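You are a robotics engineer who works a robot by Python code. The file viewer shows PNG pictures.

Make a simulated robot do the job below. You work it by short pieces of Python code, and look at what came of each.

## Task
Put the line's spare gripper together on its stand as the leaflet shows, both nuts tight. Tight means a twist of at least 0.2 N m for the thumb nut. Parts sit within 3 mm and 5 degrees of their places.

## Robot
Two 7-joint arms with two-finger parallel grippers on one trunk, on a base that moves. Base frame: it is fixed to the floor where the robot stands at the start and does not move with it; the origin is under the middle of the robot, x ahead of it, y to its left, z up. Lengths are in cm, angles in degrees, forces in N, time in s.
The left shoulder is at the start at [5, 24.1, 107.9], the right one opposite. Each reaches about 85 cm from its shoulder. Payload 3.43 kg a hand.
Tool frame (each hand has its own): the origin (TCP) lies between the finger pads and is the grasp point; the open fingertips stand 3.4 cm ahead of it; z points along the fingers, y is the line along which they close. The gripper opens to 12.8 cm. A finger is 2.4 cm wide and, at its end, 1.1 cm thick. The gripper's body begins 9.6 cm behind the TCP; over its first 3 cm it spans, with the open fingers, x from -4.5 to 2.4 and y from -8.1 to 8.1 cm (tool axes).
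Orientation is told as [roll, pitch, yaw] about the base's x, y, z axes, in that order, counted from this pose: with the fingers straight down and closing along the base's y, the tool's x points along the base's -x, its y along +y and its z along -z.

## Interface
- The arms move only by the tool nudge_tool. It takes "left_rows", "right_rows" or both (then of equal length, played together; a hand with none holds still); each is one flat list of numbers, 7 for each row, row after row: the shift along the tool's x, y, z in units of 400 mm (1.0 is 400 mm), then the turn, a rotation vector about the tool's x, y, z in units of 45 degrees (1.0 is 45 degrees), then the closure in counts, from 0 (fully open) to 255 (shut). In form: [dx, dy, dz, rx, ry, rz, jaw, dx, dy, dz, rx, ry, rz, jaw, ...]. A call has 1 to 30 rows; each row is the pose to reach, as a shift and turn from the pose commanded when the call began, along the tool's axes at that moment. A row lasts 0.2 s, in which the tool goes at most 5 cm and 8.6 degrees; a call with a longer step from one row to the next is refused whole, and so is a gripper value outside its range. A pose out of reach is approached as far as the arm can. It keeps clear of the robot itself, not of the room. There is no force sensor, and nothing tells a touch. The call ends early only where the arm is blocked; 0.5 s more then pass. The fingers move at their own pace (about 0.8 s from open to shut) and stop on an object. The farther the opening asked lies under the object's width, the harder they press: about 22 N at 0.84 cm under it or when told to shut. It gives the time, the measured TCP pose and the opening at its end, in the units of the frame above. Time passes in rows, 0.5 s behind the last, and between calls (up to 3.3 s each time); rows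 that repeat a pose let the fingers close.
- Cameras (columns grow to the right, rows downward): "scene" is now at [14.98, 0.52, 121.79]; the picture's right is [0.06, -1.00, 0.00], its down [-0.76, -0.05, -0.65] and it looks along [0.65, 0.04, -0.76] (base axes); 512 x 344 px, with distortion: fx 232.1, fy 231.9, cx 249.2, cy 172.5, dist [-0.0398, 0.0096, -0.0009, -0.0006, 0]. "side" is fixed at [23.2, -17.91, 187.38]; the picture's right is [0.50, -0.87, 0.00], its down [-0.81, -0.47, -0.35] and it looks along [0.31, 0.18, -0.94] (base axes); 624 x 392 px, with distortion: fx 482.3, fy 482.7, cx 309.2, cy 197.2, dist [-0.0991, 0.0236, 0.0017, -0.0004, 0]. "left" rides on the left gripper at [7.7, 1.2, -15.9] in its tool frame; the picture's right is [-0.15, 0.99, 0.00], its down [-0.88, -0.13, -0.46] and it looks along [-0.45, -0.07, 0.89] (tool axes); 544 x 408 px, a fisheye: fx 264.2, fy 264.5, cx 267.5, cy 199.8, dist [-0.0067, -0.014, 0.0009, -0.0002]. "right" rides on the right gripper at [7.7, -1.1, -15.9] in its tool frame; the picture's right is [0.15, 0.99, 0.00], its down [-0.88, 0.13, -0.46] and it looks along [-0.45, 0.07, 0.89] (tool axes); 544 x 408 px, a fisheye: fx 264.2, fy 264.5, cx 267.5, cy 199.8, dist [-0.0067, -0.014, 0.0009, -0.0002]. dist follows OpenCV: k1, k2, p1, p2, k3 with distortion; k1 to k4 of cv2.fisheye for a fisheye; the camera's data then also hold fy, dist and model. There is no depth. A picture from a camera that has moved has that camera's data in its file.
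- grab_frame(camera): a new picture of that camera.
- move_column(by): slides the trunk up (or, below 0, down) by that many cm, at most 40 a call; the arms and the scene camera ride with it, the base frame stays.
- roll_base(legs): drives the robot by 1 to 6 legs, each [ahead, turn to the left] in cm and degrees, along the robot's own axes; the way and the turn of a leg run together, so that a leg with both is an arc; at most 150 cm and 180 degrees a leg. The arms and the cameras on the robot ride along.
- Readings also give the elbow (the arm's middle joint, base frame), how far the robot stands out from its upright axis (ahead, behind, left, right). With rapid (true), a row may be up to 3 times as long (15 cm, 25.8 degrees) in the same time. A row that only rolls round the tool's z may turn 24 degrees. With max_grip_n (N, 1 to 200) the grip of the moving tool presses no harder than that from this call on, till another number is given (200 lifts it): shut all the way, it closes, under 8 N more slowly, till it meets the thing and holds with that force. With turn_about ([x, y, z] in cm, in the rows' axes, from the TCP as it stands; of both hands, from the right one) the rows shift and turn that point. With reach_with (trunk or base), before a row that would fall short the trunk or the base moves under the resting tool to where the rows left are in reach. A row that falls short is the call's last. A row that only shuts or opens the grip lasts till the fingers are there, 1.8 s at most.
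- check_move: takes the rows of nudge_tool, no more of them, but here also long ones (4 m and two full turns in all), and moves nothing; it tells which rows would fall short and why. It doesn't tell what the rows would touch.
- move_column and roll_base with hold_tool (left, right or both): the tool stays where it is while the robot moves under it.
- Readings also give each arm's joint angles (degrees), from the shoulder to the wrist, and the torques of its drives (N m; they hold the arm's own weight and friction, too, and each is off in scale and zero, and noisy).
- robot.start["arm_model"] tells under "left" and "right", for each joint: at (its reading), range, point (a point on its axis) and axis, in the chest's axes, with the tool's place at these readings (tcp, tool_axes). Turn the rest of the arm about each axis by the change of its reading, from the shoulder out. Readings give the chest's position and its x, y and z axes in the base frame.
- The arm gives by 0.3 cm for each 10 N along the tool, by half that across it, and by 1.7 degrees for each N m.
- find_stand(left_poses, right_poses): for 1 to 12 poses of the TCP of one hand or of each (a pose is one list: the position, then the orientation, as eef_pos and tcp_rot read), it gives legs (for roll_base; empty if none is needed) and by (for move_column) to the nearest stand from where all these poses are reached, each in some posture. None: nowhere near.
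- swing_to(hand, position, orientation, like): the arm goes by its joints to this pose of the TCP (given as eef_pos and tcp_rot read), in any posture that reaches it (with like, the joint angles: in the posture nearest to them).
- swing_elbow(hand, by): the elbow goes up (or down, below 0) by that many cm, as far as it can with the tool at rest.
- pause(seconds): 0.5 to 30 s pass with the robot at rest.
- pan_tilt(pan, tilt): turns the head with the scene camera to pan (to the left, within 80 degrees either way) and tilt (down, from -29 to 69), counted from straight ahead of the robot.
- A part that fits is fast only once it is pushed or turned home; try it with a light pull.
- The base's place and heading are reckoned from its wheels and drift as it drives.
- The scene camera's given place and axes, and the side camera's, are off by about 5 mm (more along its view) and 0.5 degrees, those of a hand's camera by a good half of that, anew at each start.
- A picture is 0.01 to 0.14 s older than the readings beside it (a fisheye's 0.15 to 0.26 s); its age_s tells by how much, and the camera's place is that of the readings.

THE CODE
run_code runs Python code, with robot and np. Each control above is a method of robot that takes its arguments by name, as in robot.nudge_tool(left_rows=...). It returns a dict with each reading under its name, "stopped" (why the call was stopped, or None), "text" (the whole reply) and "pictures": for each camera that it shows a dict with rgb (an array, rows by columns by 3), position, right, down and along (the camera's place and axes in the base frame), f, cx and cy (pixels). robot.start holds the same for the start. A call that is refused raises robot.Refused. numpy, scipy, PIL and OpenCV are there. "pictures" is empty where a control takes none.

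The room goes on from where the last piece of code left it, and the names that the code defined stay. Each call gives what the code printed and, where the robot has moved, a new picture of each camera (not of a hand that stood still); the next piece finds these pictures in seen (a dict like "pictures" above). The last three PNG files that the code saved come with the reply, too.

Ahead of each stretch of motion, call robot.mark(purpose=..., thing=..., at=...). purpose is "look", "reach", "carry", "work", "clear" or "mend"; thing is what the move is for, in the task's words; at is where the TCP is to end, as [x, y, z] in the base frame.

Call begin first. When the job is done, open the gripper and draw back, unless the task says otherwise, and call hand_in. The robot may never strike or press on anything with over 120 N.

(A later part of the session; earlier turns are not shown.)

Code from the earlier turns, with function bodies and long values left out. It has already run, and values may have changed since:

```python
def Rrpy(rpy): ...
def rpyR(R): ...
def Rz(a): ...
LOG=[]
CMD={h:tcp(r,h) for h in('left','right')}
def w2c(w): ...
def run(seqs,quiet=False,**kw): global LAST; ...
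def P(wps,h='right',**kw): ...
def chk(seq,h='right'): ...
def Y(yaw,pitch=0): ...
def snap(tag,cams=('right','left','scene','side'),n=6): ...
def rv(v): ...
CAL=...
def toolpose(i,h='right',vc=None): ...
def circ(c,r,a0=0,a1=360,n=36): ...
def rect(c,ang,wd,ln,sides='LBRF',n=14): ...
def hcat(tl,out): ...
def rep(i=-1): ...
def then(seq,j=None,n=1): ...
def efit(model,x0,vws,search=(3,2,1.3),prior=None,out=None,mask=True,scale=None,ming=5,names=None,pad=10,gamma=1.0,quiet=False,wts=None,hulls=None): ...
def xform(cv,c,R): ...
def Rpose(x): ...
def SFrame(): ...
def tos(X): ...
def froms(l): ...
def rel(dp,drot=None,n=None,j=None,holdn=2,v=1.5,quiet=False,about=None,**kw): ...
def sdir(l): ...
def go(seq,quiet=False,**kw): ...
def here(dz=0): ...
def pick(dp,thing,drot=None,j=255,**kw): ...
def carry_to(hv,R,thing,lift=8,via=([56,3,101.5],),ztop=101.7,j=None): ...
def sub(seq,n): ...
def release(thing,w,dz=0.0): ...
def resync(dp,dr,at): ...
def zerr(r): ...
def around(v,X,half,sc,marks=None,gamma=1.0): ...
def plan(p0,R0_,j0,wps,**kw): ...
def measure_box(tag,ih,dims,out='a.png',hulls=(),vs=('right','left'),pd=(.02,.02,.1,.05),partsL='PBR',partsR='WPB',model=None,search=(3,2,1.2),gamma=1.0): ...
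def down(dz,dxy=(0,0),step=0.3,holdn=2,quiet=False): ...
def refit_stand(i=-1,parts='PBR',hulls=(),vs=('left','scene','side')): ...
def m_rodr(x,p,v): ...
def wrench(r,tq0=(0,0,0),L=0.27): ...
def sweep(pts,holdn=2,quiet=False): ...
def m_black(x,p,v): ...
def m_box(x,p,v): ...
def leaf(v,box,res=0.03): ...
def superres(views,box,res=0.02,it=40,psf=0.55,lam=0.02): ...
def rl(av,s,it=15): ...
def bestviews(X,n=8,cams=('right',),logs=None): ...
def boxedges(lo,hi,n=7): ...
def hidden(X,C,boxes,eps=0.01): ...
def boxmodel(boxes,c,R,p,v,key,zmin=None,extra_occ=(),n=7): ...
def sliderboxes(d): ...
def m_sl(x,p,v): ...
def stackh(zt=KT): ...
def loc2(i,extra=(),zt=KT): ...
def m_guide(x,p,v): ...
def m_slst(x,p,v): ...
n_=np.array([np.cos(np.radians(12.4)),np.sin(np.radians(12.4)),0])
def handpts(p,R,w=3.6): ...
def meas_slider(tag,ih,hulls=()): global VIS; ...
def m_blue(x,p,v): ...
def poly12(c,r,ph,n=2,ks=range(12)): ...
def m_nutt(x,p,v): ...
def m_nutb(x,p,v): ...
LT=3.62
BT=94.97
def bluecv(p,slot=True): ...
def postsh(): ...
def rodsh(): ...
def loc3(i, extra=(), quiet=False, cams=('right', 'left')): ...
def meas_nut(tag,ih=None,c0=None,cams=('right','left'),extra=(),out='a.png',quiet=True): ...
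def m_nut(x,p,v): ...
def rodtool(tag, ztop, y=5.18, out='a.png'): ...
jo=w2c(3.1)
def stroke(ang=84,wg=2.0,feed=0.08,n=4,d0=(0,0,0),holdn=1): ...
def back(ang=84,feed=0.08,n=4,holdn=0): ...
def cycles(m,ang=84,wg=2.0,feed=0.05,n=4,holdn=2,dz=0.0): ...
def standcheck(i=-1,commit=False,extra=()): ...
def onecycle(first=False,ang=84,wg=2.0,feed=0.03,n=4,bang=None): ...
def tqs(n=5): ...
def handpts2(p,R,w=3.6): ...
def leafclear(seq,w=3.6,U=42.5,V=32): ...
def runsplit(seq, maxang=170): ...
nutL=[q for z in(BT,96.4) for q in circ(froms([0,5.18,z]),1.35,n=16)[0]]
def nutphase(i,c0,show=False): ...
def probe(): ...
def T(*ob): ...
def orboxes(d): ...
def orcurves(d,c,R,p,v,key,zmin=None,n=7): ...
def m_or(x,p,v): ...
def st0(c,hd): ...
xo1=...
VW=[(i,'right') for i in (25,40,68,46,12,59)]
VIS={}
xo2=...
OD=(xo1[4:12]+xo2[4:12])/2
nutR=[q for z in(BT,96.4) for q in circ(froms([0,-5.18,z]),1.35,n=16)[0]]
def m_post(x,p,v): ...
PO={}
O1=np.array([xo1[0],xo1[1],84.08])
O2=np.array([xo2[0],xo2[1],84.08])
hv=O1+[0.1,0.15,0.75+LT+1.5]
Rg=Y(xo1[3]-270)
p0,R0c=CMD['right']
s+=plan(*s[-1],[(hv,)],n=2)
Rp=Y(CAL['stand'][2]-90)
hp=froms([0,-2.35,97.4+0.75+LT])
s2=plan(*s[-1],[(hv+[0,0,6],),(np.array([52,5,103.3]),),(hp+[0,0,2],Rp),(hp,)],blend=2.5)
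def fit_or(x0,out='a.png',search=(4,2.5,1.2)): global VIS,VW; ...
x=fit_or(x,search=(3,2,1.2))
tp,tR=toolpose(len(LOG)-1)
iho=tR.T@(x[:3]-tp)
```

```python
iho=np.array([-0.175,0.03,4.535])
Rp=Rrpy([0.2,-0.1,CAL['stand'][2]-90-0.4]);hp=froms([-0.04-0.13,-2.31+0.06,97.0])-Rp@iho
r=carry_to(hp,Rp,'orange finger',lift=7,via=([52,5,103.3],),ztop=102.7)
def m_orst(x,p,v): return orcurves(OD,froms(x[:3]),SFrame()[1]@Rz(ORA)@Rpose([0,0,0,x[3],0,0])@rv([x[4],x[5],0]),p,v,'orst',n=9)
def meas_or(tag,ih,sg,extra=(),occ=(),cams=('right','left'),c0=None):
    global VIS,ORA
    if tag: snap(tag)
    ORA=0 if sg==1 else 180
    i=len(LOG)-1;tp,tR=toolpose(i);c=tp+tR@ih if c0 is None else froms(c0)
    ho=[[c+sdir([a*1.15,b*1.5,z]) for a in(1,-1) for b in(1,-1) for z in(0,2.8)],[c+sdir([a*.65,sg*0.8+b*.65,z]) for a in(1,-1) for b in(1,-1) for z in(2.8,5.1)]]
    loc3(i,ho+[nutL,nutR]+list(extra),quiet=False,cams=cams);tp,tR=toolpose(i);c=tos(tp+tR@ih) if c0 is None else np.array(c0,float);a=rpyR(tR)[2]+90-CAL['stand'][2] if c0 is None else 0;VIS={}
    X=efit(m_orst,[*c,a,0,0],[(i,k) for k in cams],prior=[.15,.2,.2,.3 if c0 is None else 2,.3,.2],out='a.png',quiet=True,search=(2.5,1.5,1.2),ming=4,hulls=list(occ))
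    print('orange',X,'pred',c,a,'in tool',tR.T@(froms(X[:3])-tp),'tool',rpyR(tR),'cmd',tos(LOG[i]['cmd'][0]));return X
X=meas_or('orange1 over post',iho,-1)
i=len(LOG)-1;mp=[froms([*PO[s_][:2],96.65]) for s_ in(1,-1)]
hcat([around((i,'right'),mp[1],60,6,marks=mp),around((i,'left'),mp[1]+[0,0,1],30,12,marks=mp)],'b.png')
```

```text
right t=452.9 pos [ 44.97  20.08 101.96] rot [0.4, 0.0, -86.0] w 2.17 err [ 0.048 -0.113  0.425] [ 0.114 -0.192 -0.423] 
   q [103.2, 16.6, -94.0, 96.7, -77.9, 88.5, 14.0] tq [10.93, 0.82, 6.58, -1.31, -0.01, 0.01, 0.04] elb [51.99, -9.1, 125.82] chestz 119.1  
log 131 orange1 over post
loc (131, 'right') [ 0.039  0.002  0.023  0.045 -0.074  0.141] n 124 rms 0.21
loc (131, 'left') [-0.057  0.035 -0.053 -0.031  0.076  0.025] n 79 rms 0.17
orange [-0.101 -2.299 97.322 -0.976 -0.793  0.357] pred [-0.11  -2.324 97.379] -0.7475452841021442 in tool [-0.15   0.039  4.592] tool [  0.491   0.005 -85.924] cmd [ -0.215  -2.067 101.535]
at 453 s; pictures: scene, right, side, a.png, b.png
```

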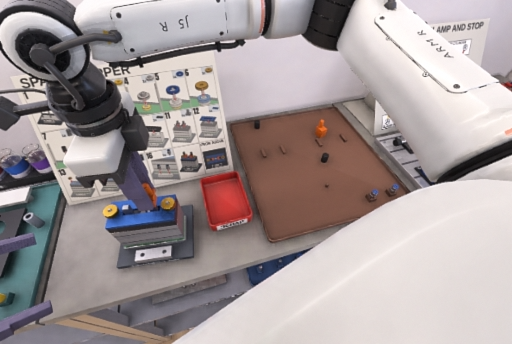

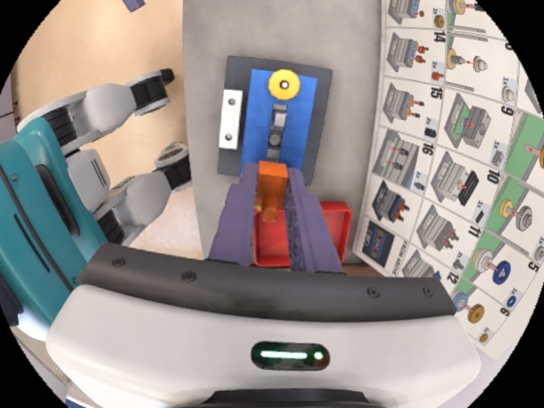

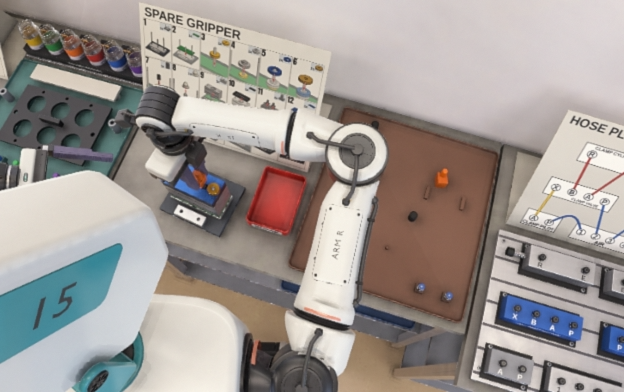

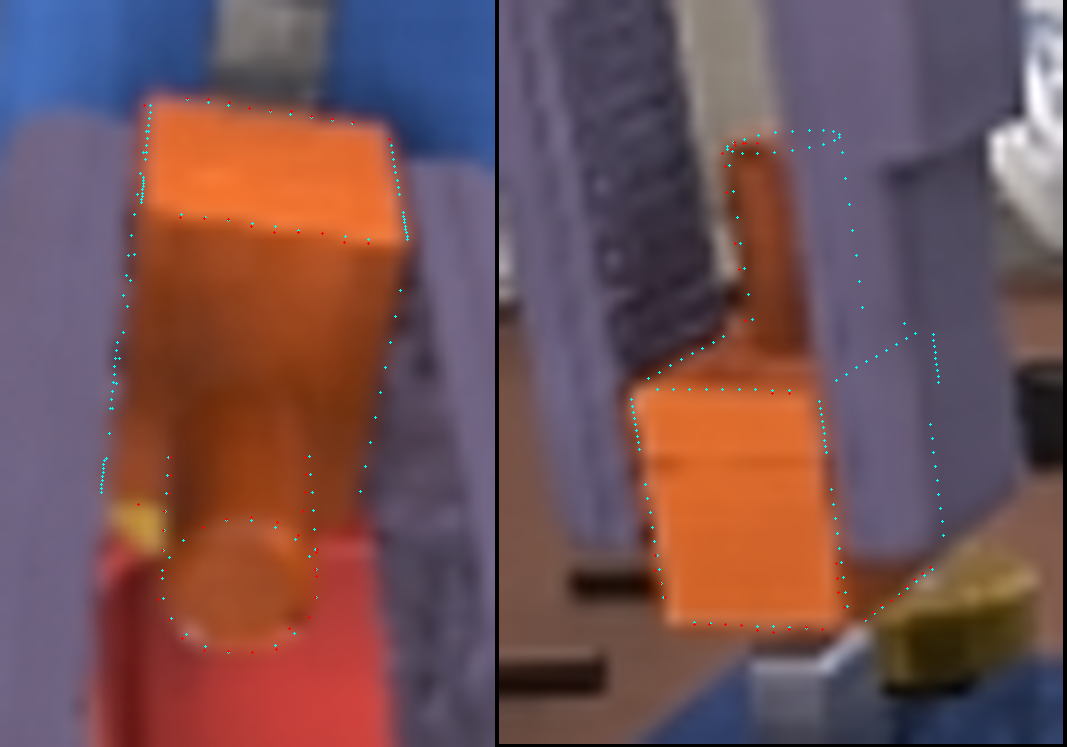

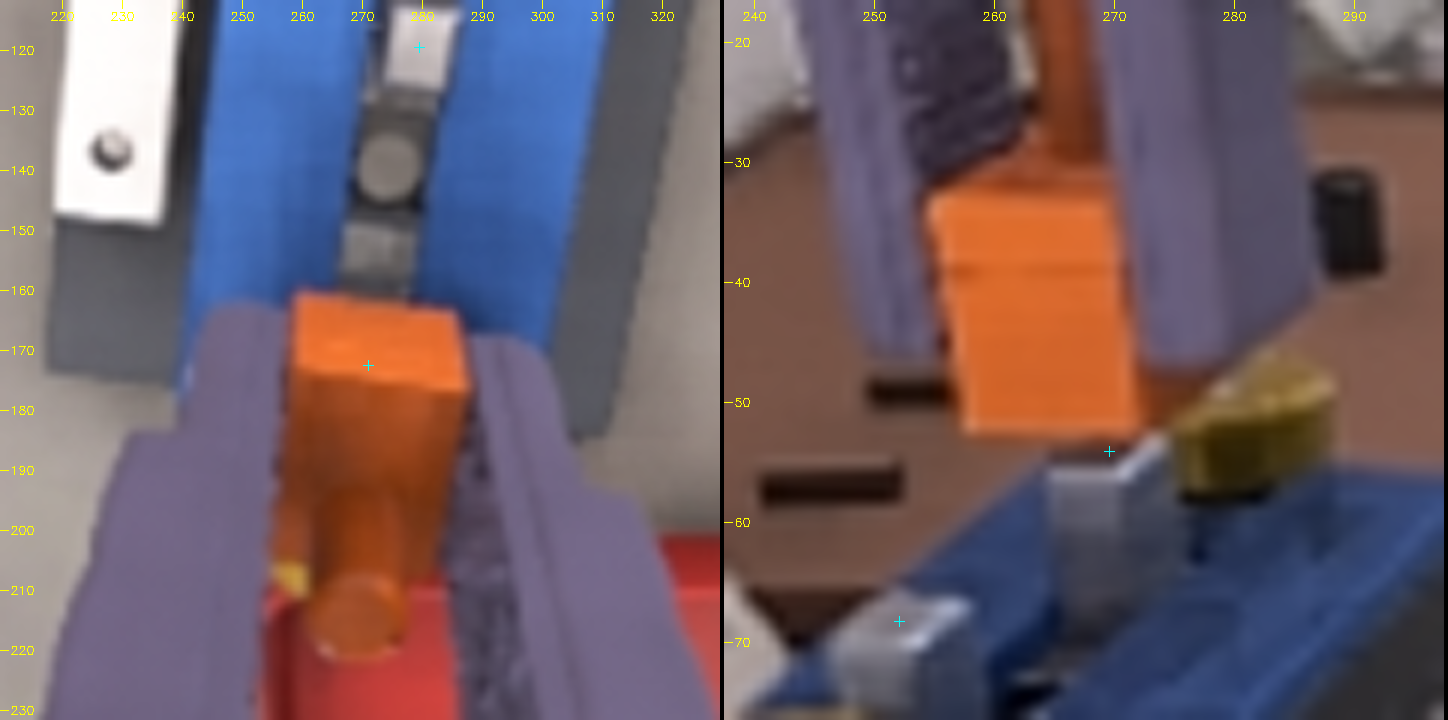

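```python
iho=np.array([-0.155,0.035,4.58])
r=rel(sdir([0.035,-0.01,-0.48]),n=2)
X=meas_or('orange1 at post',iho,-1)
```

```text
right t=453.8 pos [ 44.89  20.16 101.35] rot [0.4, 0.0, -86.1] w 2.17 err [-0.068 -0.026  0.295] [ 0.114 -0.192 -0.523] 
   q [102.7, 16.6, -94.3, 96.8, -78.4, 88.0, 14.1] tq [10.89, 0.21, 6.68, -1.2, -0.03, 0.04, -0.02] elb [52.19, -8.98, 125.79] chestz 119.1  
log 132 orange1 at post
loc (132, 'right') [ 0.083 -0.124  0.077  0.    -0.028  0.013] n 124 rms 0.19
loc (132, 'left') [-0.058  0.031 -0.051 -0.022  0.077  0.024] n 78 rms 0.16
orange [-0.089 -2.306 96.797 -0.997 -0.896  0.233] pred [-0.087 -2.301 96.838] -0.8598424032070247 in tool [-0.16   0.033  4.622] tool [  0.431   0.027 -86.036] cmd [ -0.18   -2.077 101.055]
at 454 s; pictures: scene, right, side, a.png
```

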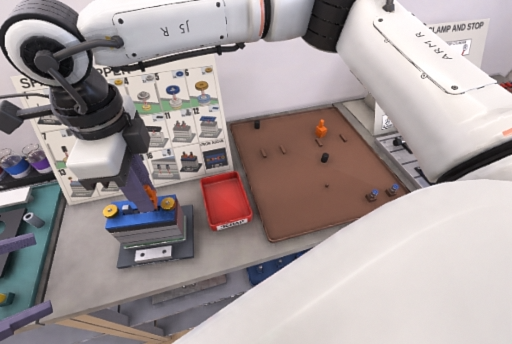

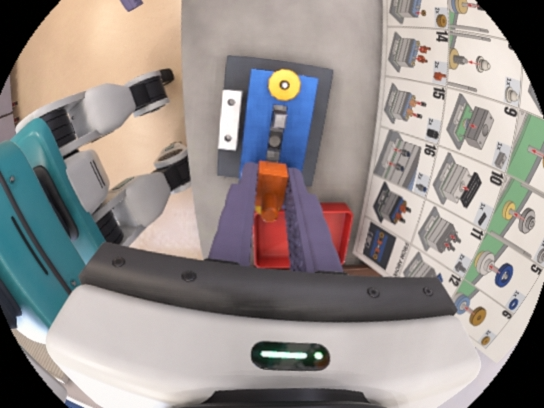

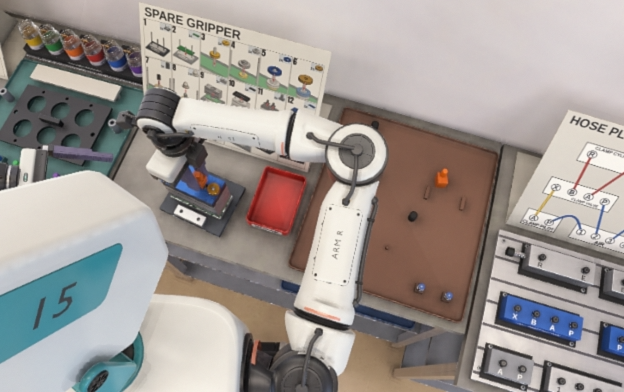

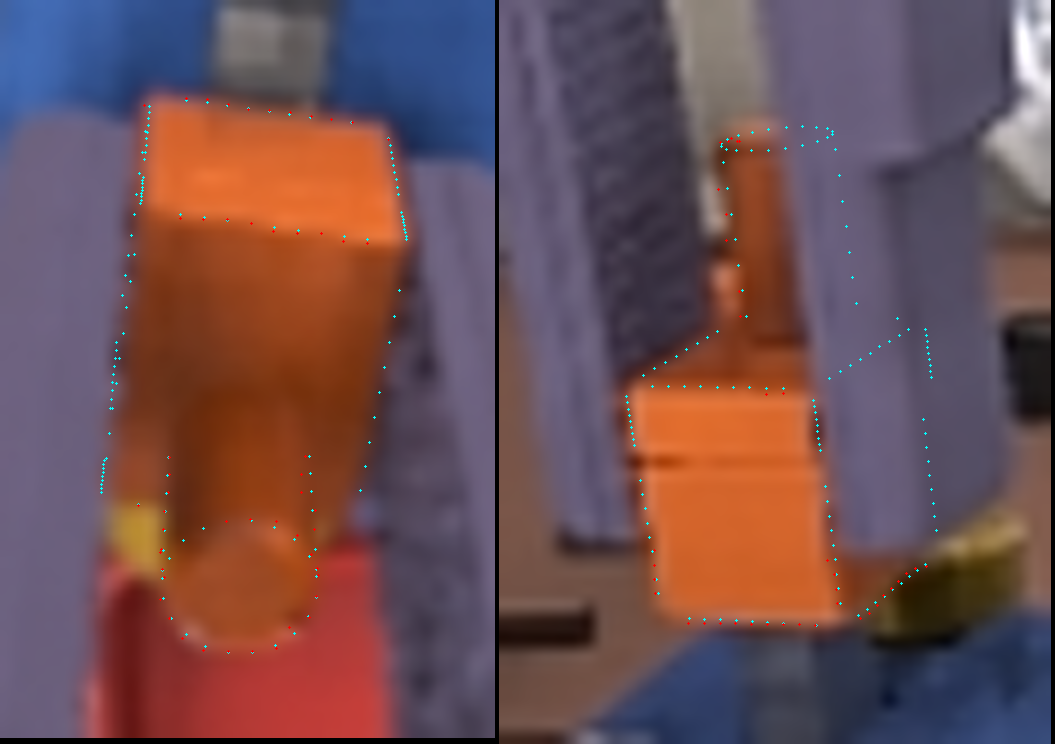

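```python
resync(sdir([0.03,0,0]),[0,0,0],here(0))
r=down(0.6,step=0.2);e=zerr(r);print(e)
if e<0.5:
    r=down(1.0,step=0.25);print(zerr(r))
X=meas_or('orange1 on post',iho,-1)
```

```text
right t=454.9 pos [ 44.86  20.16 100.7 ] rot [0.5, 0.0, -86.1] w 2.17 err [-0.127 -0.028  0.245] [ 0.122 -0.292 -0.523] 
   q [102.2, 16.6, -94.8, 97.0, -79.0, 87.5, 14.1] tq [10.72, 0.39, 6.61, -1.16, -0.02, -0.08, -0.03] elb [52.29, -9.01, 125.17] chestz 119.1  
0.2454446877750769
right t=456.2 pos [45.01 20.05 99.61] rot [0.4, 0.0, -86.1] w 2.17 err [ 0.023 -0.138  0.155] [ 0.114 -0.192 -0.523] 
   q [101.2, 16.7, -95.5, 97.2, -80.0, 86.6, 14.2] tq [11.02, 0.46, 6.75, -1.05, -0.02, 0.03, 0.0] elb [52.15, -8.88, 124.55] chestz 119.1  
0.15544468777507348
log 133 orange1 on post
loc (133, 'right') [ 0.094 -0.003  0.157  0.061 -0.073  0.004] n 125 rms 0.18
loc (133, 'left') [-0.055  0.026 -0.057 -0.015  0.054  0.011] n 76 rms 0.16
orange [ 0.065 -2.339 95.195 -0.952 -0.256  0.171] pred [ 0.07  -2.335 95.177] -0.8598032790817731 in tool [-0.159  0.029  4.562] tool [  0.453   0.038 -86.036] cmd [-0.15  -2.077 99.455]
at 456 s; pictures: scene, right, side, a.png
```

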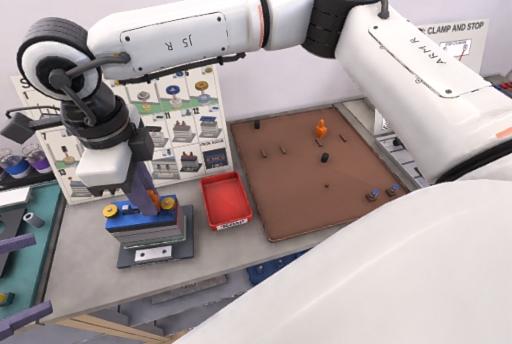

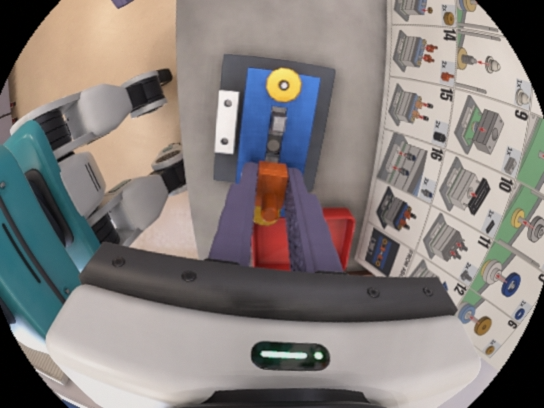

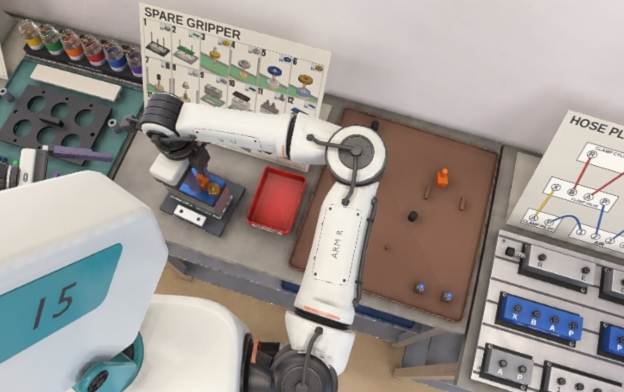

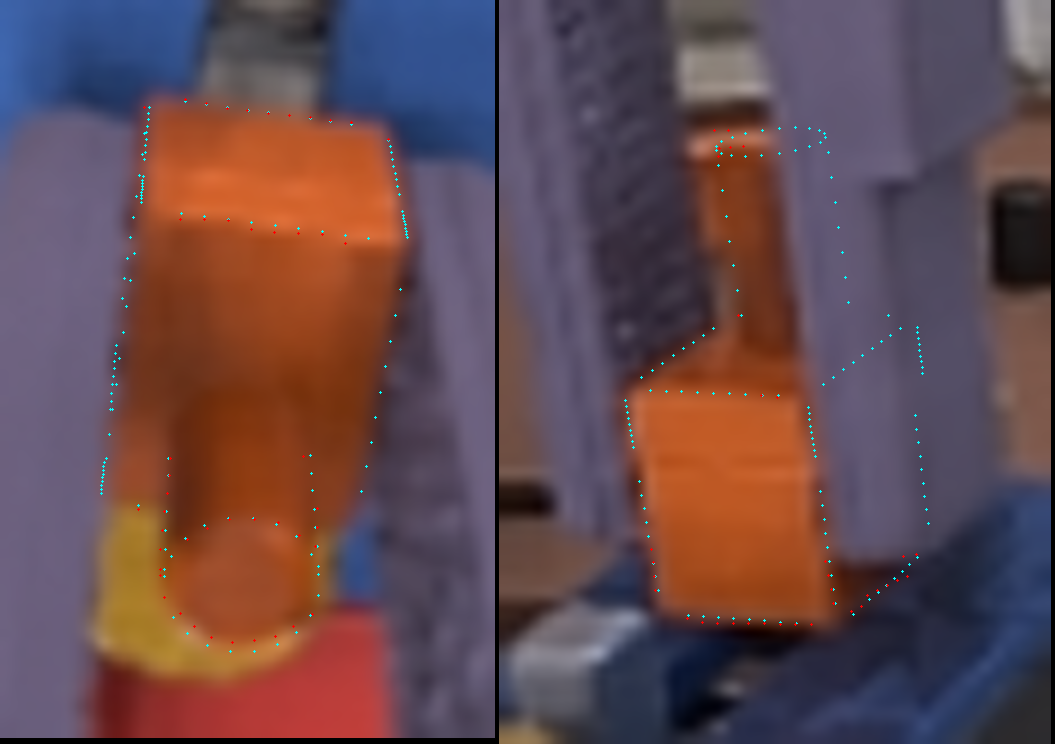

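```python
robot.mark(purpose="work",thing="orange finger",at=list(here(-0.1)))
resync(sdir([-0.05,-0.02,0]),[0,0,0],here(0))
r=down(0.85,step=0.2);print(zerr(r))
X=meas_or('orange1 pressed',iho,-1)
```

```text
right t=457.5 pos [44.95 20.09 99.49] rot [0.5, 0.3, -86.1] w 2.17 err [ 0.011 -0.074  0.885] [ 0.421 -0.27  -0.524] 
   q [101.0, 16.7, -95.5, 97.4, -80.3, 86.3, 14.4] tq [7.22, -0.67, 2.86, -0.48, 0.05, -0.19, 0.01] elb [52.28, -9.01, 124.52] chestz 118.96  
0.8854446877750632
log 134 orange1 pressed
loc (134, 'right') [ 0.074 -0.023  0.183  0.038 -0.128  0.097] n 124 rms 0.19
loc (134, 'left') [-0.013  0.015 -0.132  0.003  0.005  0.021] n 77 rms 0.19
orange [-0.026 -2.308 95.04  -0.941 -0.481  0.588] pred [-0.03  -2.302 95.025] -0.8118442144216678 in tool [-0.16   0.039  4.564] tool [  0.569   0.215 -85.988] cmd [-0.2   -2.097 98.605]
at 458 s; pictures: scene, side, a.png
```

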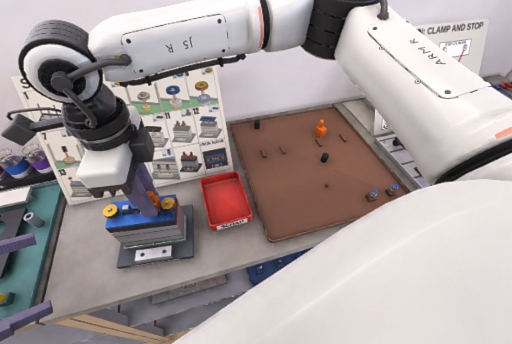

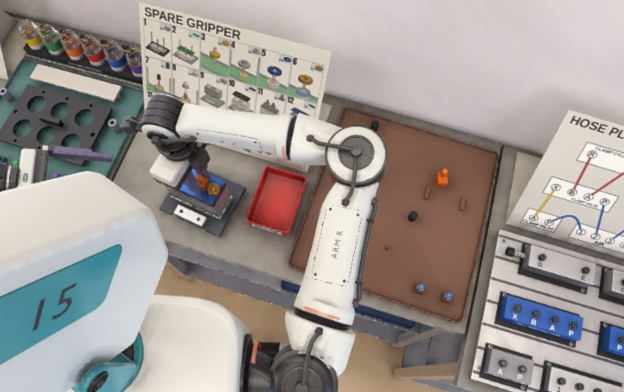

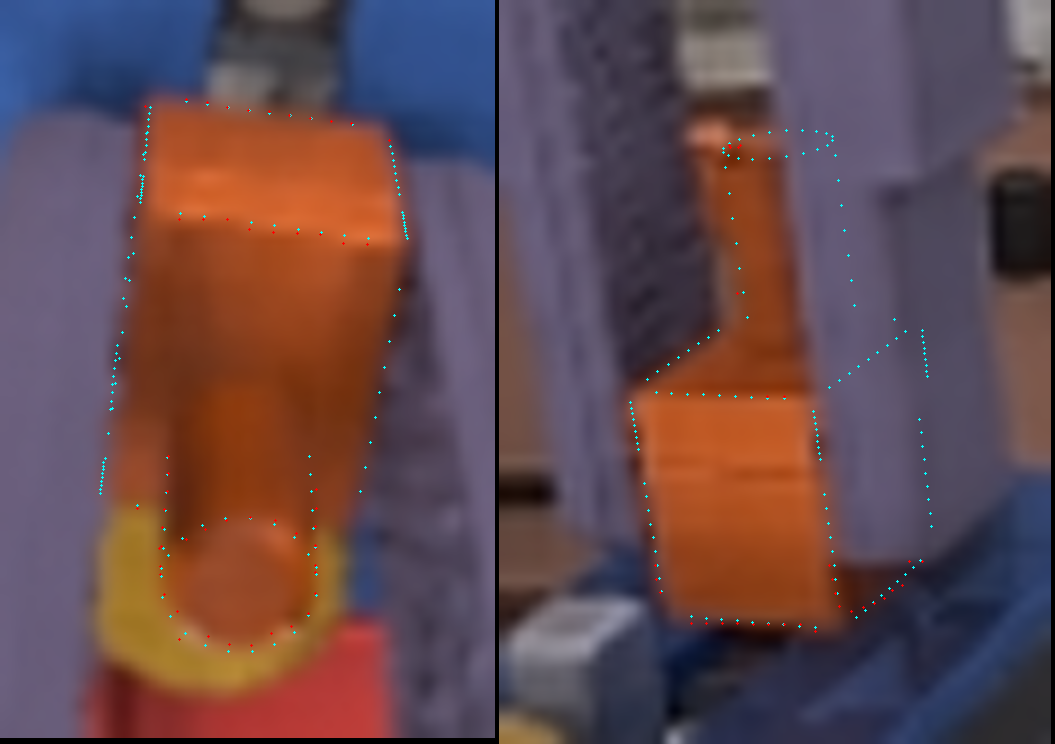

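```python
r=down(-1.05,step=0.25) if False else run({'right':then([(here(z),CMD['right'][1],255) for z in(0.35,0.65,0.85,1.05)],n=2)});print(zerr(r))
X=meas_or('orange1 pulled',iho,-1)
```

```text
right t=458.8 pos [44.99 20.01 99.93] rot [0.4, 0.0, -86.0] w 2.17 err [ 0.051 -0.154  0.275] [ 0.114 -0.192 -0.423] 
   q [101.4, 16.8, -95.1, 97.5, -79.8, 86.9, 14.4] tq [11.07, 0.54, 6.62, -1.13, 0.01, 0.03, 0.02] elb [52.15, -9.09, 124.97] chestz 119.15  
0.275444687775078
log 135 orange1 pulled
loc (135, 'right') [ 0.038 -0.045  0.111  0.061 -0.135  0.091] n 124 rms 0.22
loc (135, 'left') [-0.006 -0.006 -0.151  0.002  0.015  0.018] n 76 rms 0.19
orange [-0.07  -2.443 95.461 -0.965 -0.466  0.322] pred [-0.067 -2.427 95.48 ] -0.793173464486812 in tool [-0.172  0.032  4.598] tool [  0.527   0.05  -85.97 ] cmd [-0.2   -2.097 99.655]
at 459 s; pictures: scene, right, side, a.png
```

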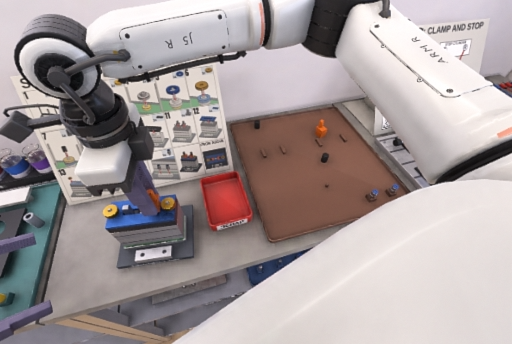

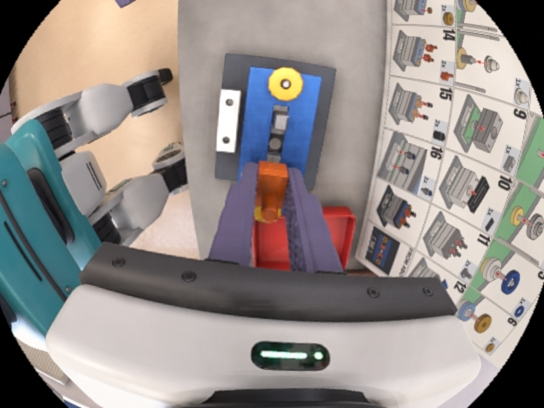

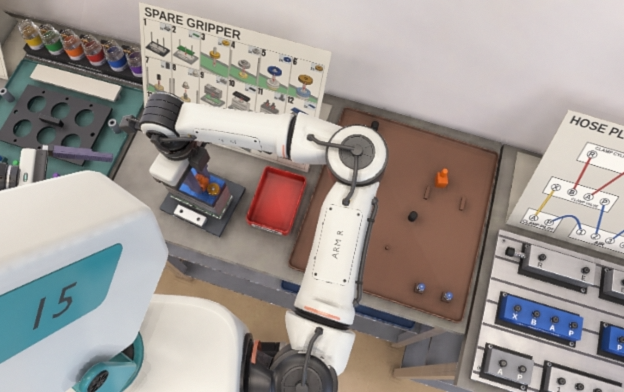

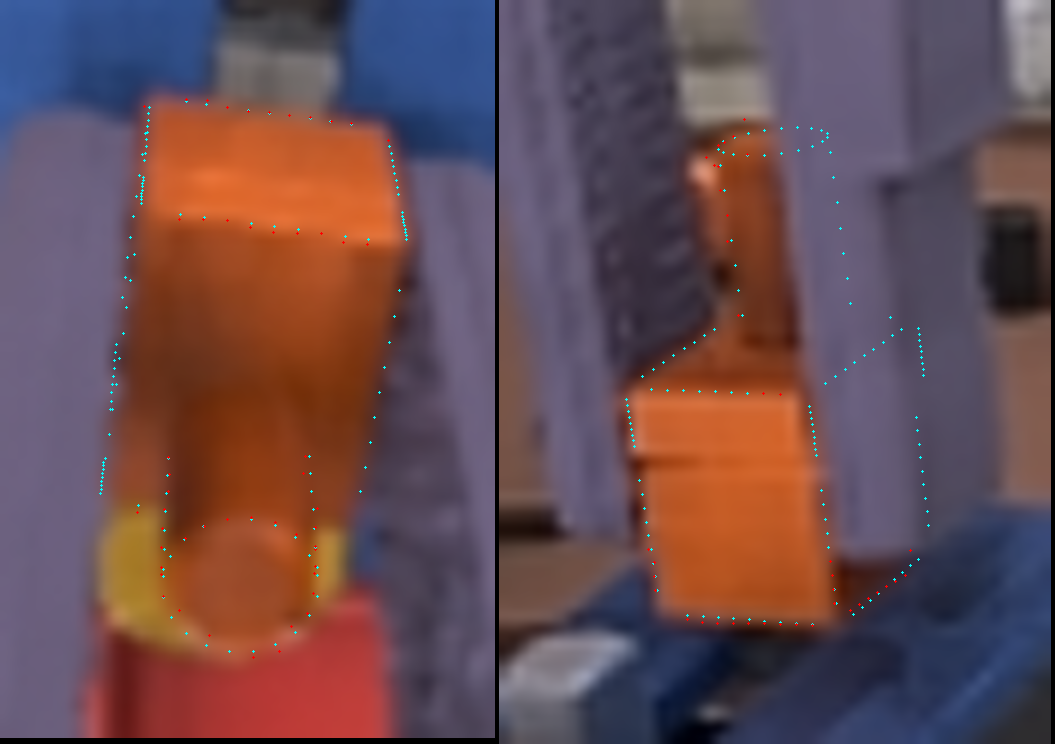

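```python
resync(sdir([0.02,0.04,0]),[0,0,0],here(0))
r=down(1.5,step=0.25);print(zerr(r))
X=meas_or('orange1 pressed2',iho,-1)
```

```text
right t=460.5 pos [44.98 20.09 99.51] rot [0.4, 0.2, -86.1] w 2.17 err [ 0.024 -0.115  1.355] [ 0.314 -0.178 -0.524] 
   q [100.8, 16.8, -95.4, 97.2, -80.4, 86.4, 14.2] tq [4.79, -0.78, -0.25, -0.38, -0.35, -0.41, 0.02] elb [52.56, -9.31, 124.53] chestz 119.16  
1.3554446877750763
log 136 orange1 pressed2
loc (136, 'right') [ 0.046 -0.048  0.18   0.091 -0.06   0.129] n 124 rms 0.20
loc (136, 'left') [-0.032  0.11  -0.062 -0.006  0.012  0.001] n 74 rms 0.22
orange [-0.065 -2.342 95.029 -1.042 -0.346  0.204] pred [-0.052 -2.328 95.024] -0.7812304215613599 in tool [-0.17   0.022  4.575] tool [  0.48    0.293 -85.958] cmd [-0.18  -2.057 98.155]
at 461 s; pictures: scene, right, side, a.png
```

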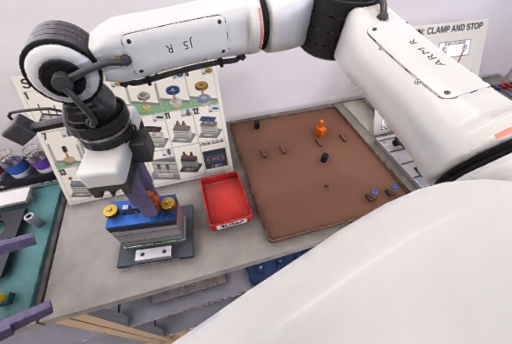

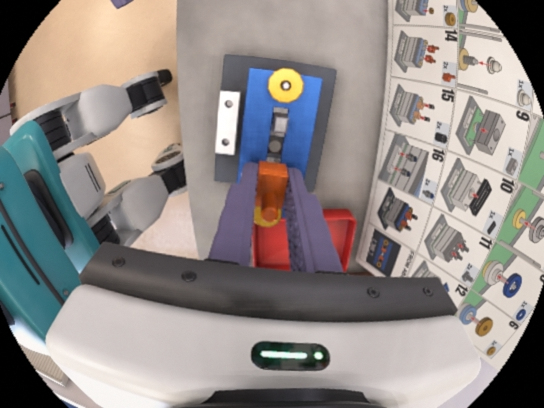

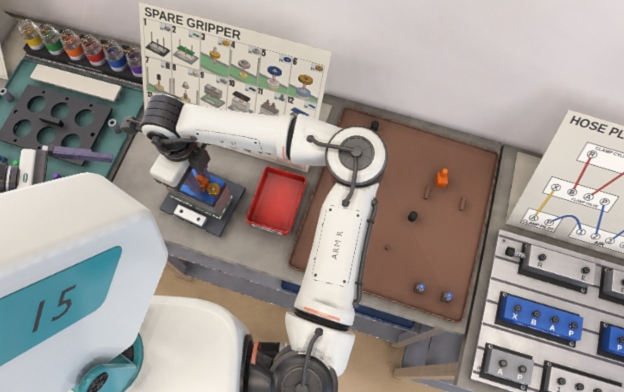

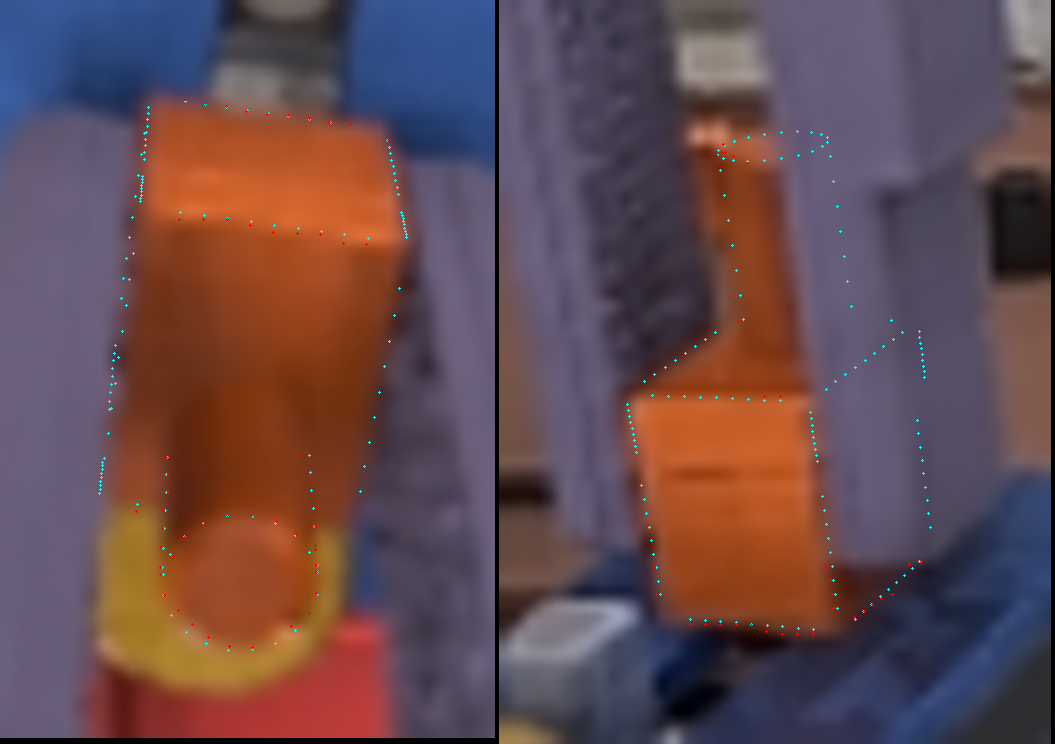

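```python
hv=O2+[0.15,0.15,0.9+LT+1.3];Rg=Y(xo2[3]-90)
p0,R0c=CMD['right'];p1=p0+[0,0,1.05]
s=plan(p1,R0c,w2c(3.6),[(np.array([p1[0],p1[1],105.0]),),(np.array([54,5,104]),Y(-110),w2c(3.6)),(hv+[-0.5,0.6,6],Rg,w2c(4.2)),(hv+[0,0,0.7],)],blend=2.0)
s+=plan(*s[-1],[(hv,)],n=2)
Rp=Y(CAL['stand'][2]-90);hp=froms([0,2.35,97.4+0.9+LT])
s2=plan(*s[-1],[(hv+[0,0,6],),(np.array([54,5,106]),),(hp+[0,0,4.5],Rp),(hp,)],blend=2.5)
print(len(s),len(s2),leafclear(s),leafclear(s2),max((handpts2(a,b)@n_).max() for a,b,c in s+s2));c=chk(sub(s,15)+sub(s2,15))
print([ (tos(a).round(1)) for a,b,c in s[:8]])
assert 'every row' in c['text']
robot.mark(purpose="clear",thing="orange finger",at=list(p1))
run({'right':[(p0+[0,0,0.55],R0c,255),(p1,R0c,255),(p1,R0c,w2c(3.6))]},quiet=True)
robot.mark(purpose="reach",thing="orange finger",at=list(hv))
r=go(then(s,n=2))
snap('over orange2');x=fit_or([*O2,xo2[3]])
```

```text
22 25 10.517461205713326 10.837167833140914 79.47342071275949
30 rows: every row is in reach
[array([ -0.2,  -2.1, 100.5]), array([ -0.2,  -2.1, 103. ]), array([  0.5,  -3.5, 104.9]), array([  2.1,  -6.7, 104.7]), array([  3.6,  -9.9, 104.5]), array([  5.2, -13.1, 104.3]), array([  6.7, -16.2, 104.1]), array([  8.4, -19.3, 103.6])]
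right t=466.5 pos [ 75.38 -23.62  90.13] rot [0.1, 0.1, -153.1] w 4.16 err [-0.31  -0.566  0.23 ] [-0.044 -0.135 -0.358] 
   q [94.0, 67.5, -106.3, 66.7, -83.6, 78.9, 0.0] tq [9.34, -0.94, 5.93, -0.54, -0.03, 0.11, 0.03] elb [48.29, -35.43, 119.34] chestz 118.94  
log 137 over orange2
[ 75.372 -23.193  84.078 -64.449] in tool [ 0.095 -0.293  6.013] minus tcp [-0.031  0.303 -6.013] [   0.085    0.132 -153.115]
tool [ 75.403 -23.495  90.091] [   0.085    0.132 -153.115] minus cmd [-0.287 -0.441  0.191] [-0.016 -0.156 -0.373]
at 467 s; pictures: scene, right, side, a.png
```

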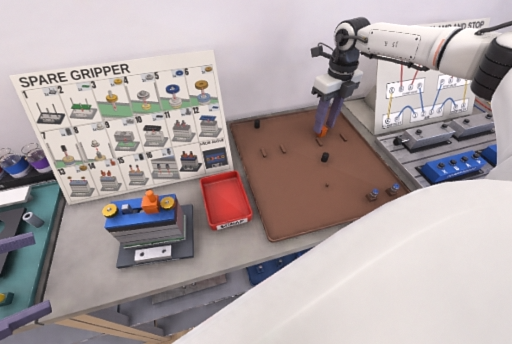

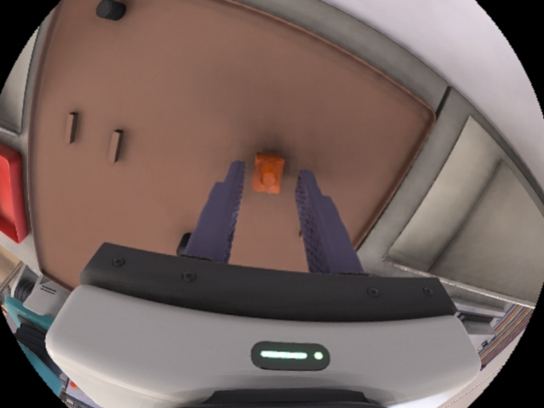

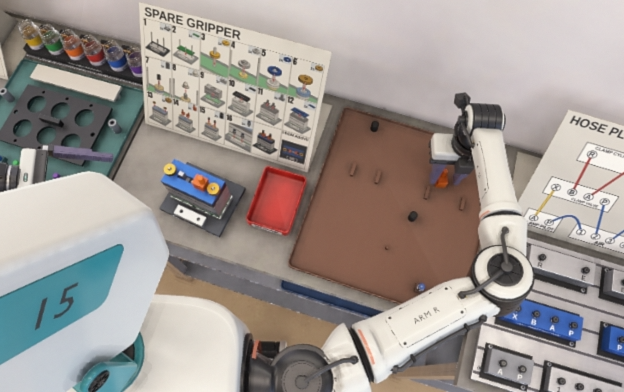

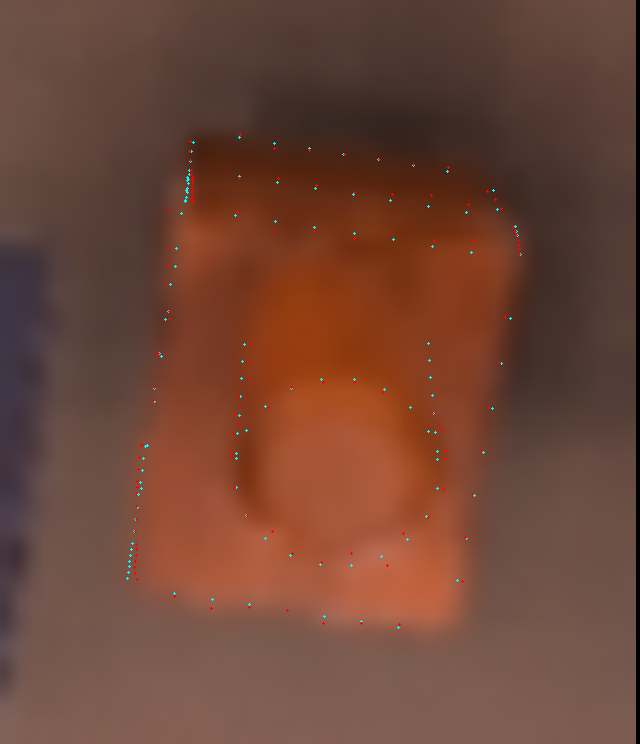

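```python
r=pick(np.array([-0.05,0.26,-1.48]),'orange finger',drot=[0,0,0.0])
snap('orange2 gripped');x=fit_or([*x[:3],-63],search=(3,2,1.2),out='b.png');tp,tR=toolpose(len(LOG)-1);iho=tR.T@(x[:3]-tp);print(iho)
assert abs(r['right_gripper_width']-2.17)<0.08 and abs(iho[0])<0.5
iho[1]=0.03
Rp=Rrpy([0.2,-0.1,CAL['stand'][2]-90-0.3]);hp=froms([0.02-0.09,2.33+0.05,97.0])-Rp@iho
robot.mark(purpose="carry",thing="orange finger",at=list(hp))
s=P([(here(7),),(np.array([55,4,105.8]),),(hp+[0,0,4.3],Rp),(hp+[0,0,0.7],)],blend=2.0);s+=plan(*s[-1],[(hp,)],n=2)
print([tos(a+b@iho).round(1) for a,b,c in s[-10:]])
r=go(then(s,n=2))
orR=[[froms([-0.05+a*1.15,-2.33+b,z]) for a in(1,-1) for b in(1.25,-1.55) for z in(BT,97.85)],[froms([-0.05+a*.65,-3.13+b*.65,z]) for a in(1,-1) for b in(1,-1) for z in(97.8,100.15)]]
X=meas_or('orange2 over post',iho,1,extra=orR)
```

```text
right t=468.4 pos [ 75.24 -23.2   88.71] rot [0.1, 0.1, -153.1] w 2.15 err [-0.4   -0.406  0.29 ] [-0.044 -0.135 -0.358] 
   q [92.2, 67.1, -106.4, 67.0, -83.5, 76.9, 0.5] tq [8.86, -0.68, 5.78, -1.07, -0.03, -0.02, -0.01] elb [48.4, -34.93, 118.6] chestz 118.94  
log 138 orange2 gripped
[ 75.396 -23.102  84.083 -62.678] in tool [0.123 0.024 4.588] minus tcp [ 0.131  0.037 -4.587] [   0.021    0.131 -153.08 ]
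tool [ 75.265 -23.139  88.671] [   0.021    0.131 -153.08 ] minus cmd [-0.375 -0.345  0.251] [ 0.041 -0.126 -0.338]
[0.123 0.024 4.588]
[array([  4.3,  -8.5, 101.3]), array([  3.5,  -6.3, 101.3]), array([  2.6,  -4.2, 101.3]), array([  1.7,  -2. , 101.3]), array([  0.8,   0.1, 101.3]), array([  0.1,   2. , 100.8]), array([-0.1,  2.4, 99. ]), array([-0.1,  2.4, 97.7]), array([-0.1,  2.4, 97.4]), array([-0.1,  2.4, 97. ])]
right t=474.3 pos [ 44.66  24.48 101.98] rot [0.5, -0.2, -86.2] w 2.15 err [ 0.005 -0.037  0.392] [-0.078 -0.306 -0.723] 
   q [101.8, 8.5, -92.6, 86.4, -78.8, 90.2, 12.1] tq [11.42, 1.14, 6.54, -0.96, -0.01, 0.02, 0.0] elb [50.84, -5.03, 125.26] chestz 118.98  
log 139 orange2 over post
loc (139, 'right') [ 0.016 -0.105  0.124  0.244 -0.017  0.04 ] n 87 rms 0.18
loc (139, 'left') [-0.052  0.071 -0.118 -0.02   0.029  0.034] n 76 rms 0.20
orange [-0.036  2.246 97.487 -1.065  0.298 -0.407] pred [-0.022  2.234 97.526] -0.8644901676445036 in tool [0.135 0.015 4.626] tool [  0.568   0.031 -86.041] cmd [ -0.117   2.265 101.588]
at 474 s; pictures: scene, right, side, b.png, a.png
```

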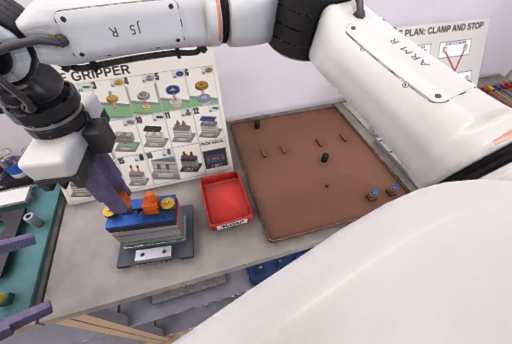

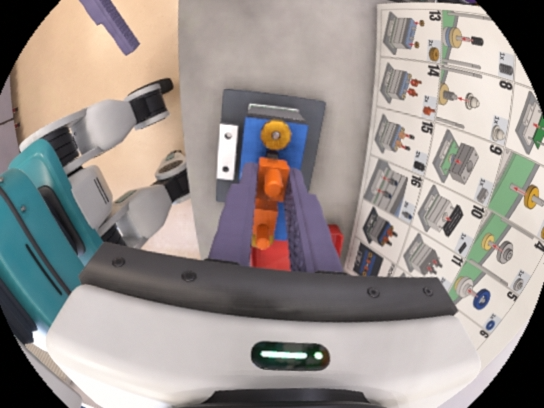

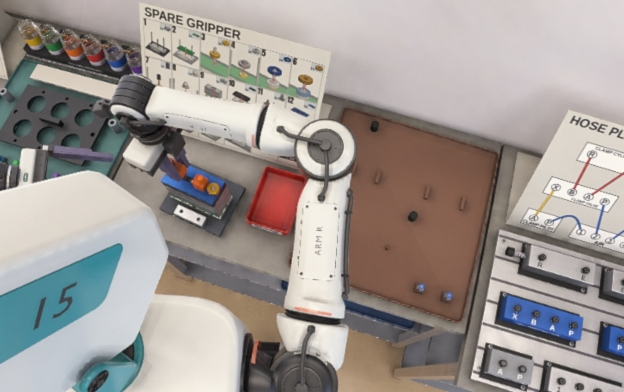

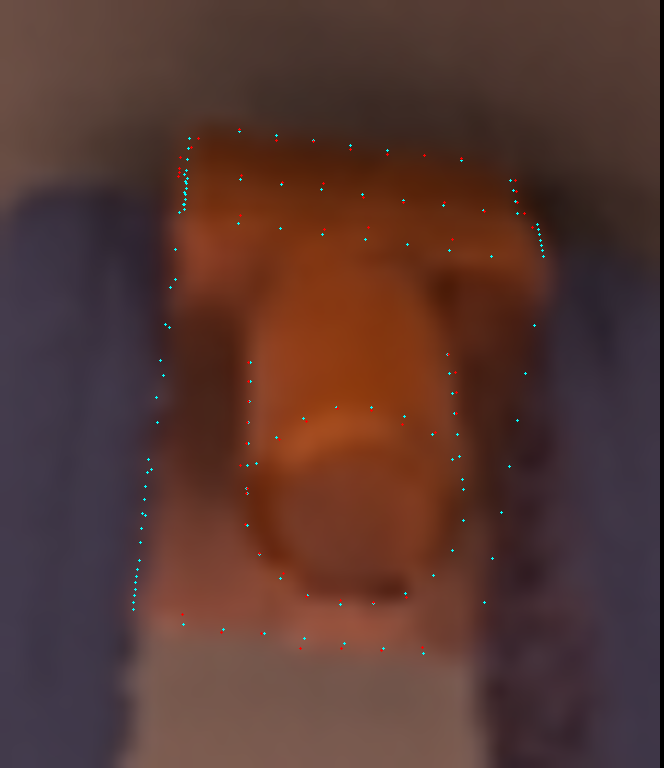

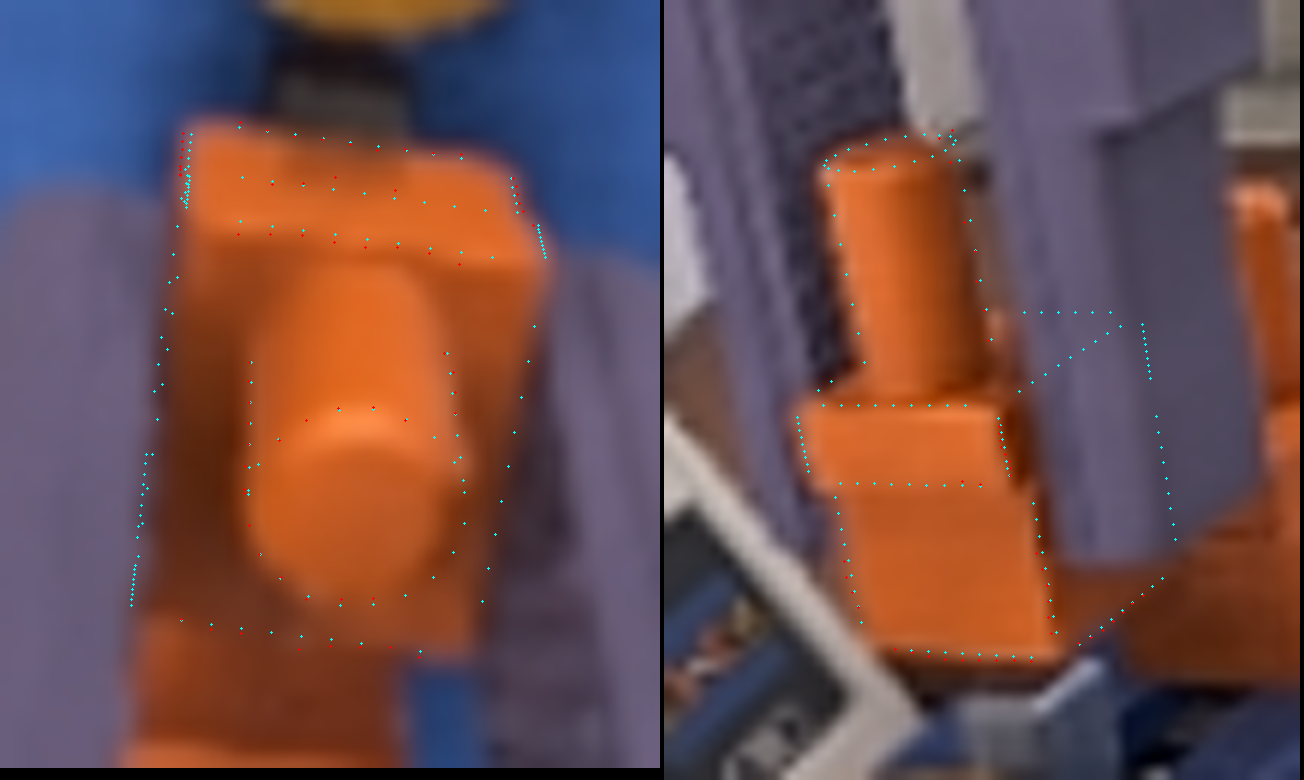

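```python
iho=np.array([0.13,0.02,4.6])
r=rel(sdir([0.03,0.055,-0.62]),n=2)
X=meas_or('orange2 at post',iho,1,extra=orR)
```

```text
right t=475.2 pos [ 44.55  24.33 101.41] rot [0.5, -0.2, -86.2] w 2.15 err [-0.13  -0.245  0.442] [-0.078 -0.306 -0.723] 
   q [101.2, 8.6, -93.1, 86.7, -79.3, 89.6, 12.2] tq [11.4, 1.0, 6.55, -1.24, 0.0, 0.03, 0.02] elb [50.61, -4.83, 125.06] chestz 118.98  
log 140 orange2 at post
loc (140, 'right') [ 0.086 -0.017  0.048  0.029 -0.025  0.014] n 83 rms 0.20
loc (140, 'left') [-0.056  0.079 -0.103 -0.002  0.033  0.017] n 75 rms 0.16
orange [-0.039  2.285 96.821 -0.872 -0.097 -0.126] pred [-0.012  2.259 96.752] -0.8835885249037707 in tool [ 0.156 -0.007  4.531] tool [  0.528  -0.188 -86.06 ] cmd [ -0.087   2.32  100.968]
at 475 s; pictures: scene, right, side, a.png
```

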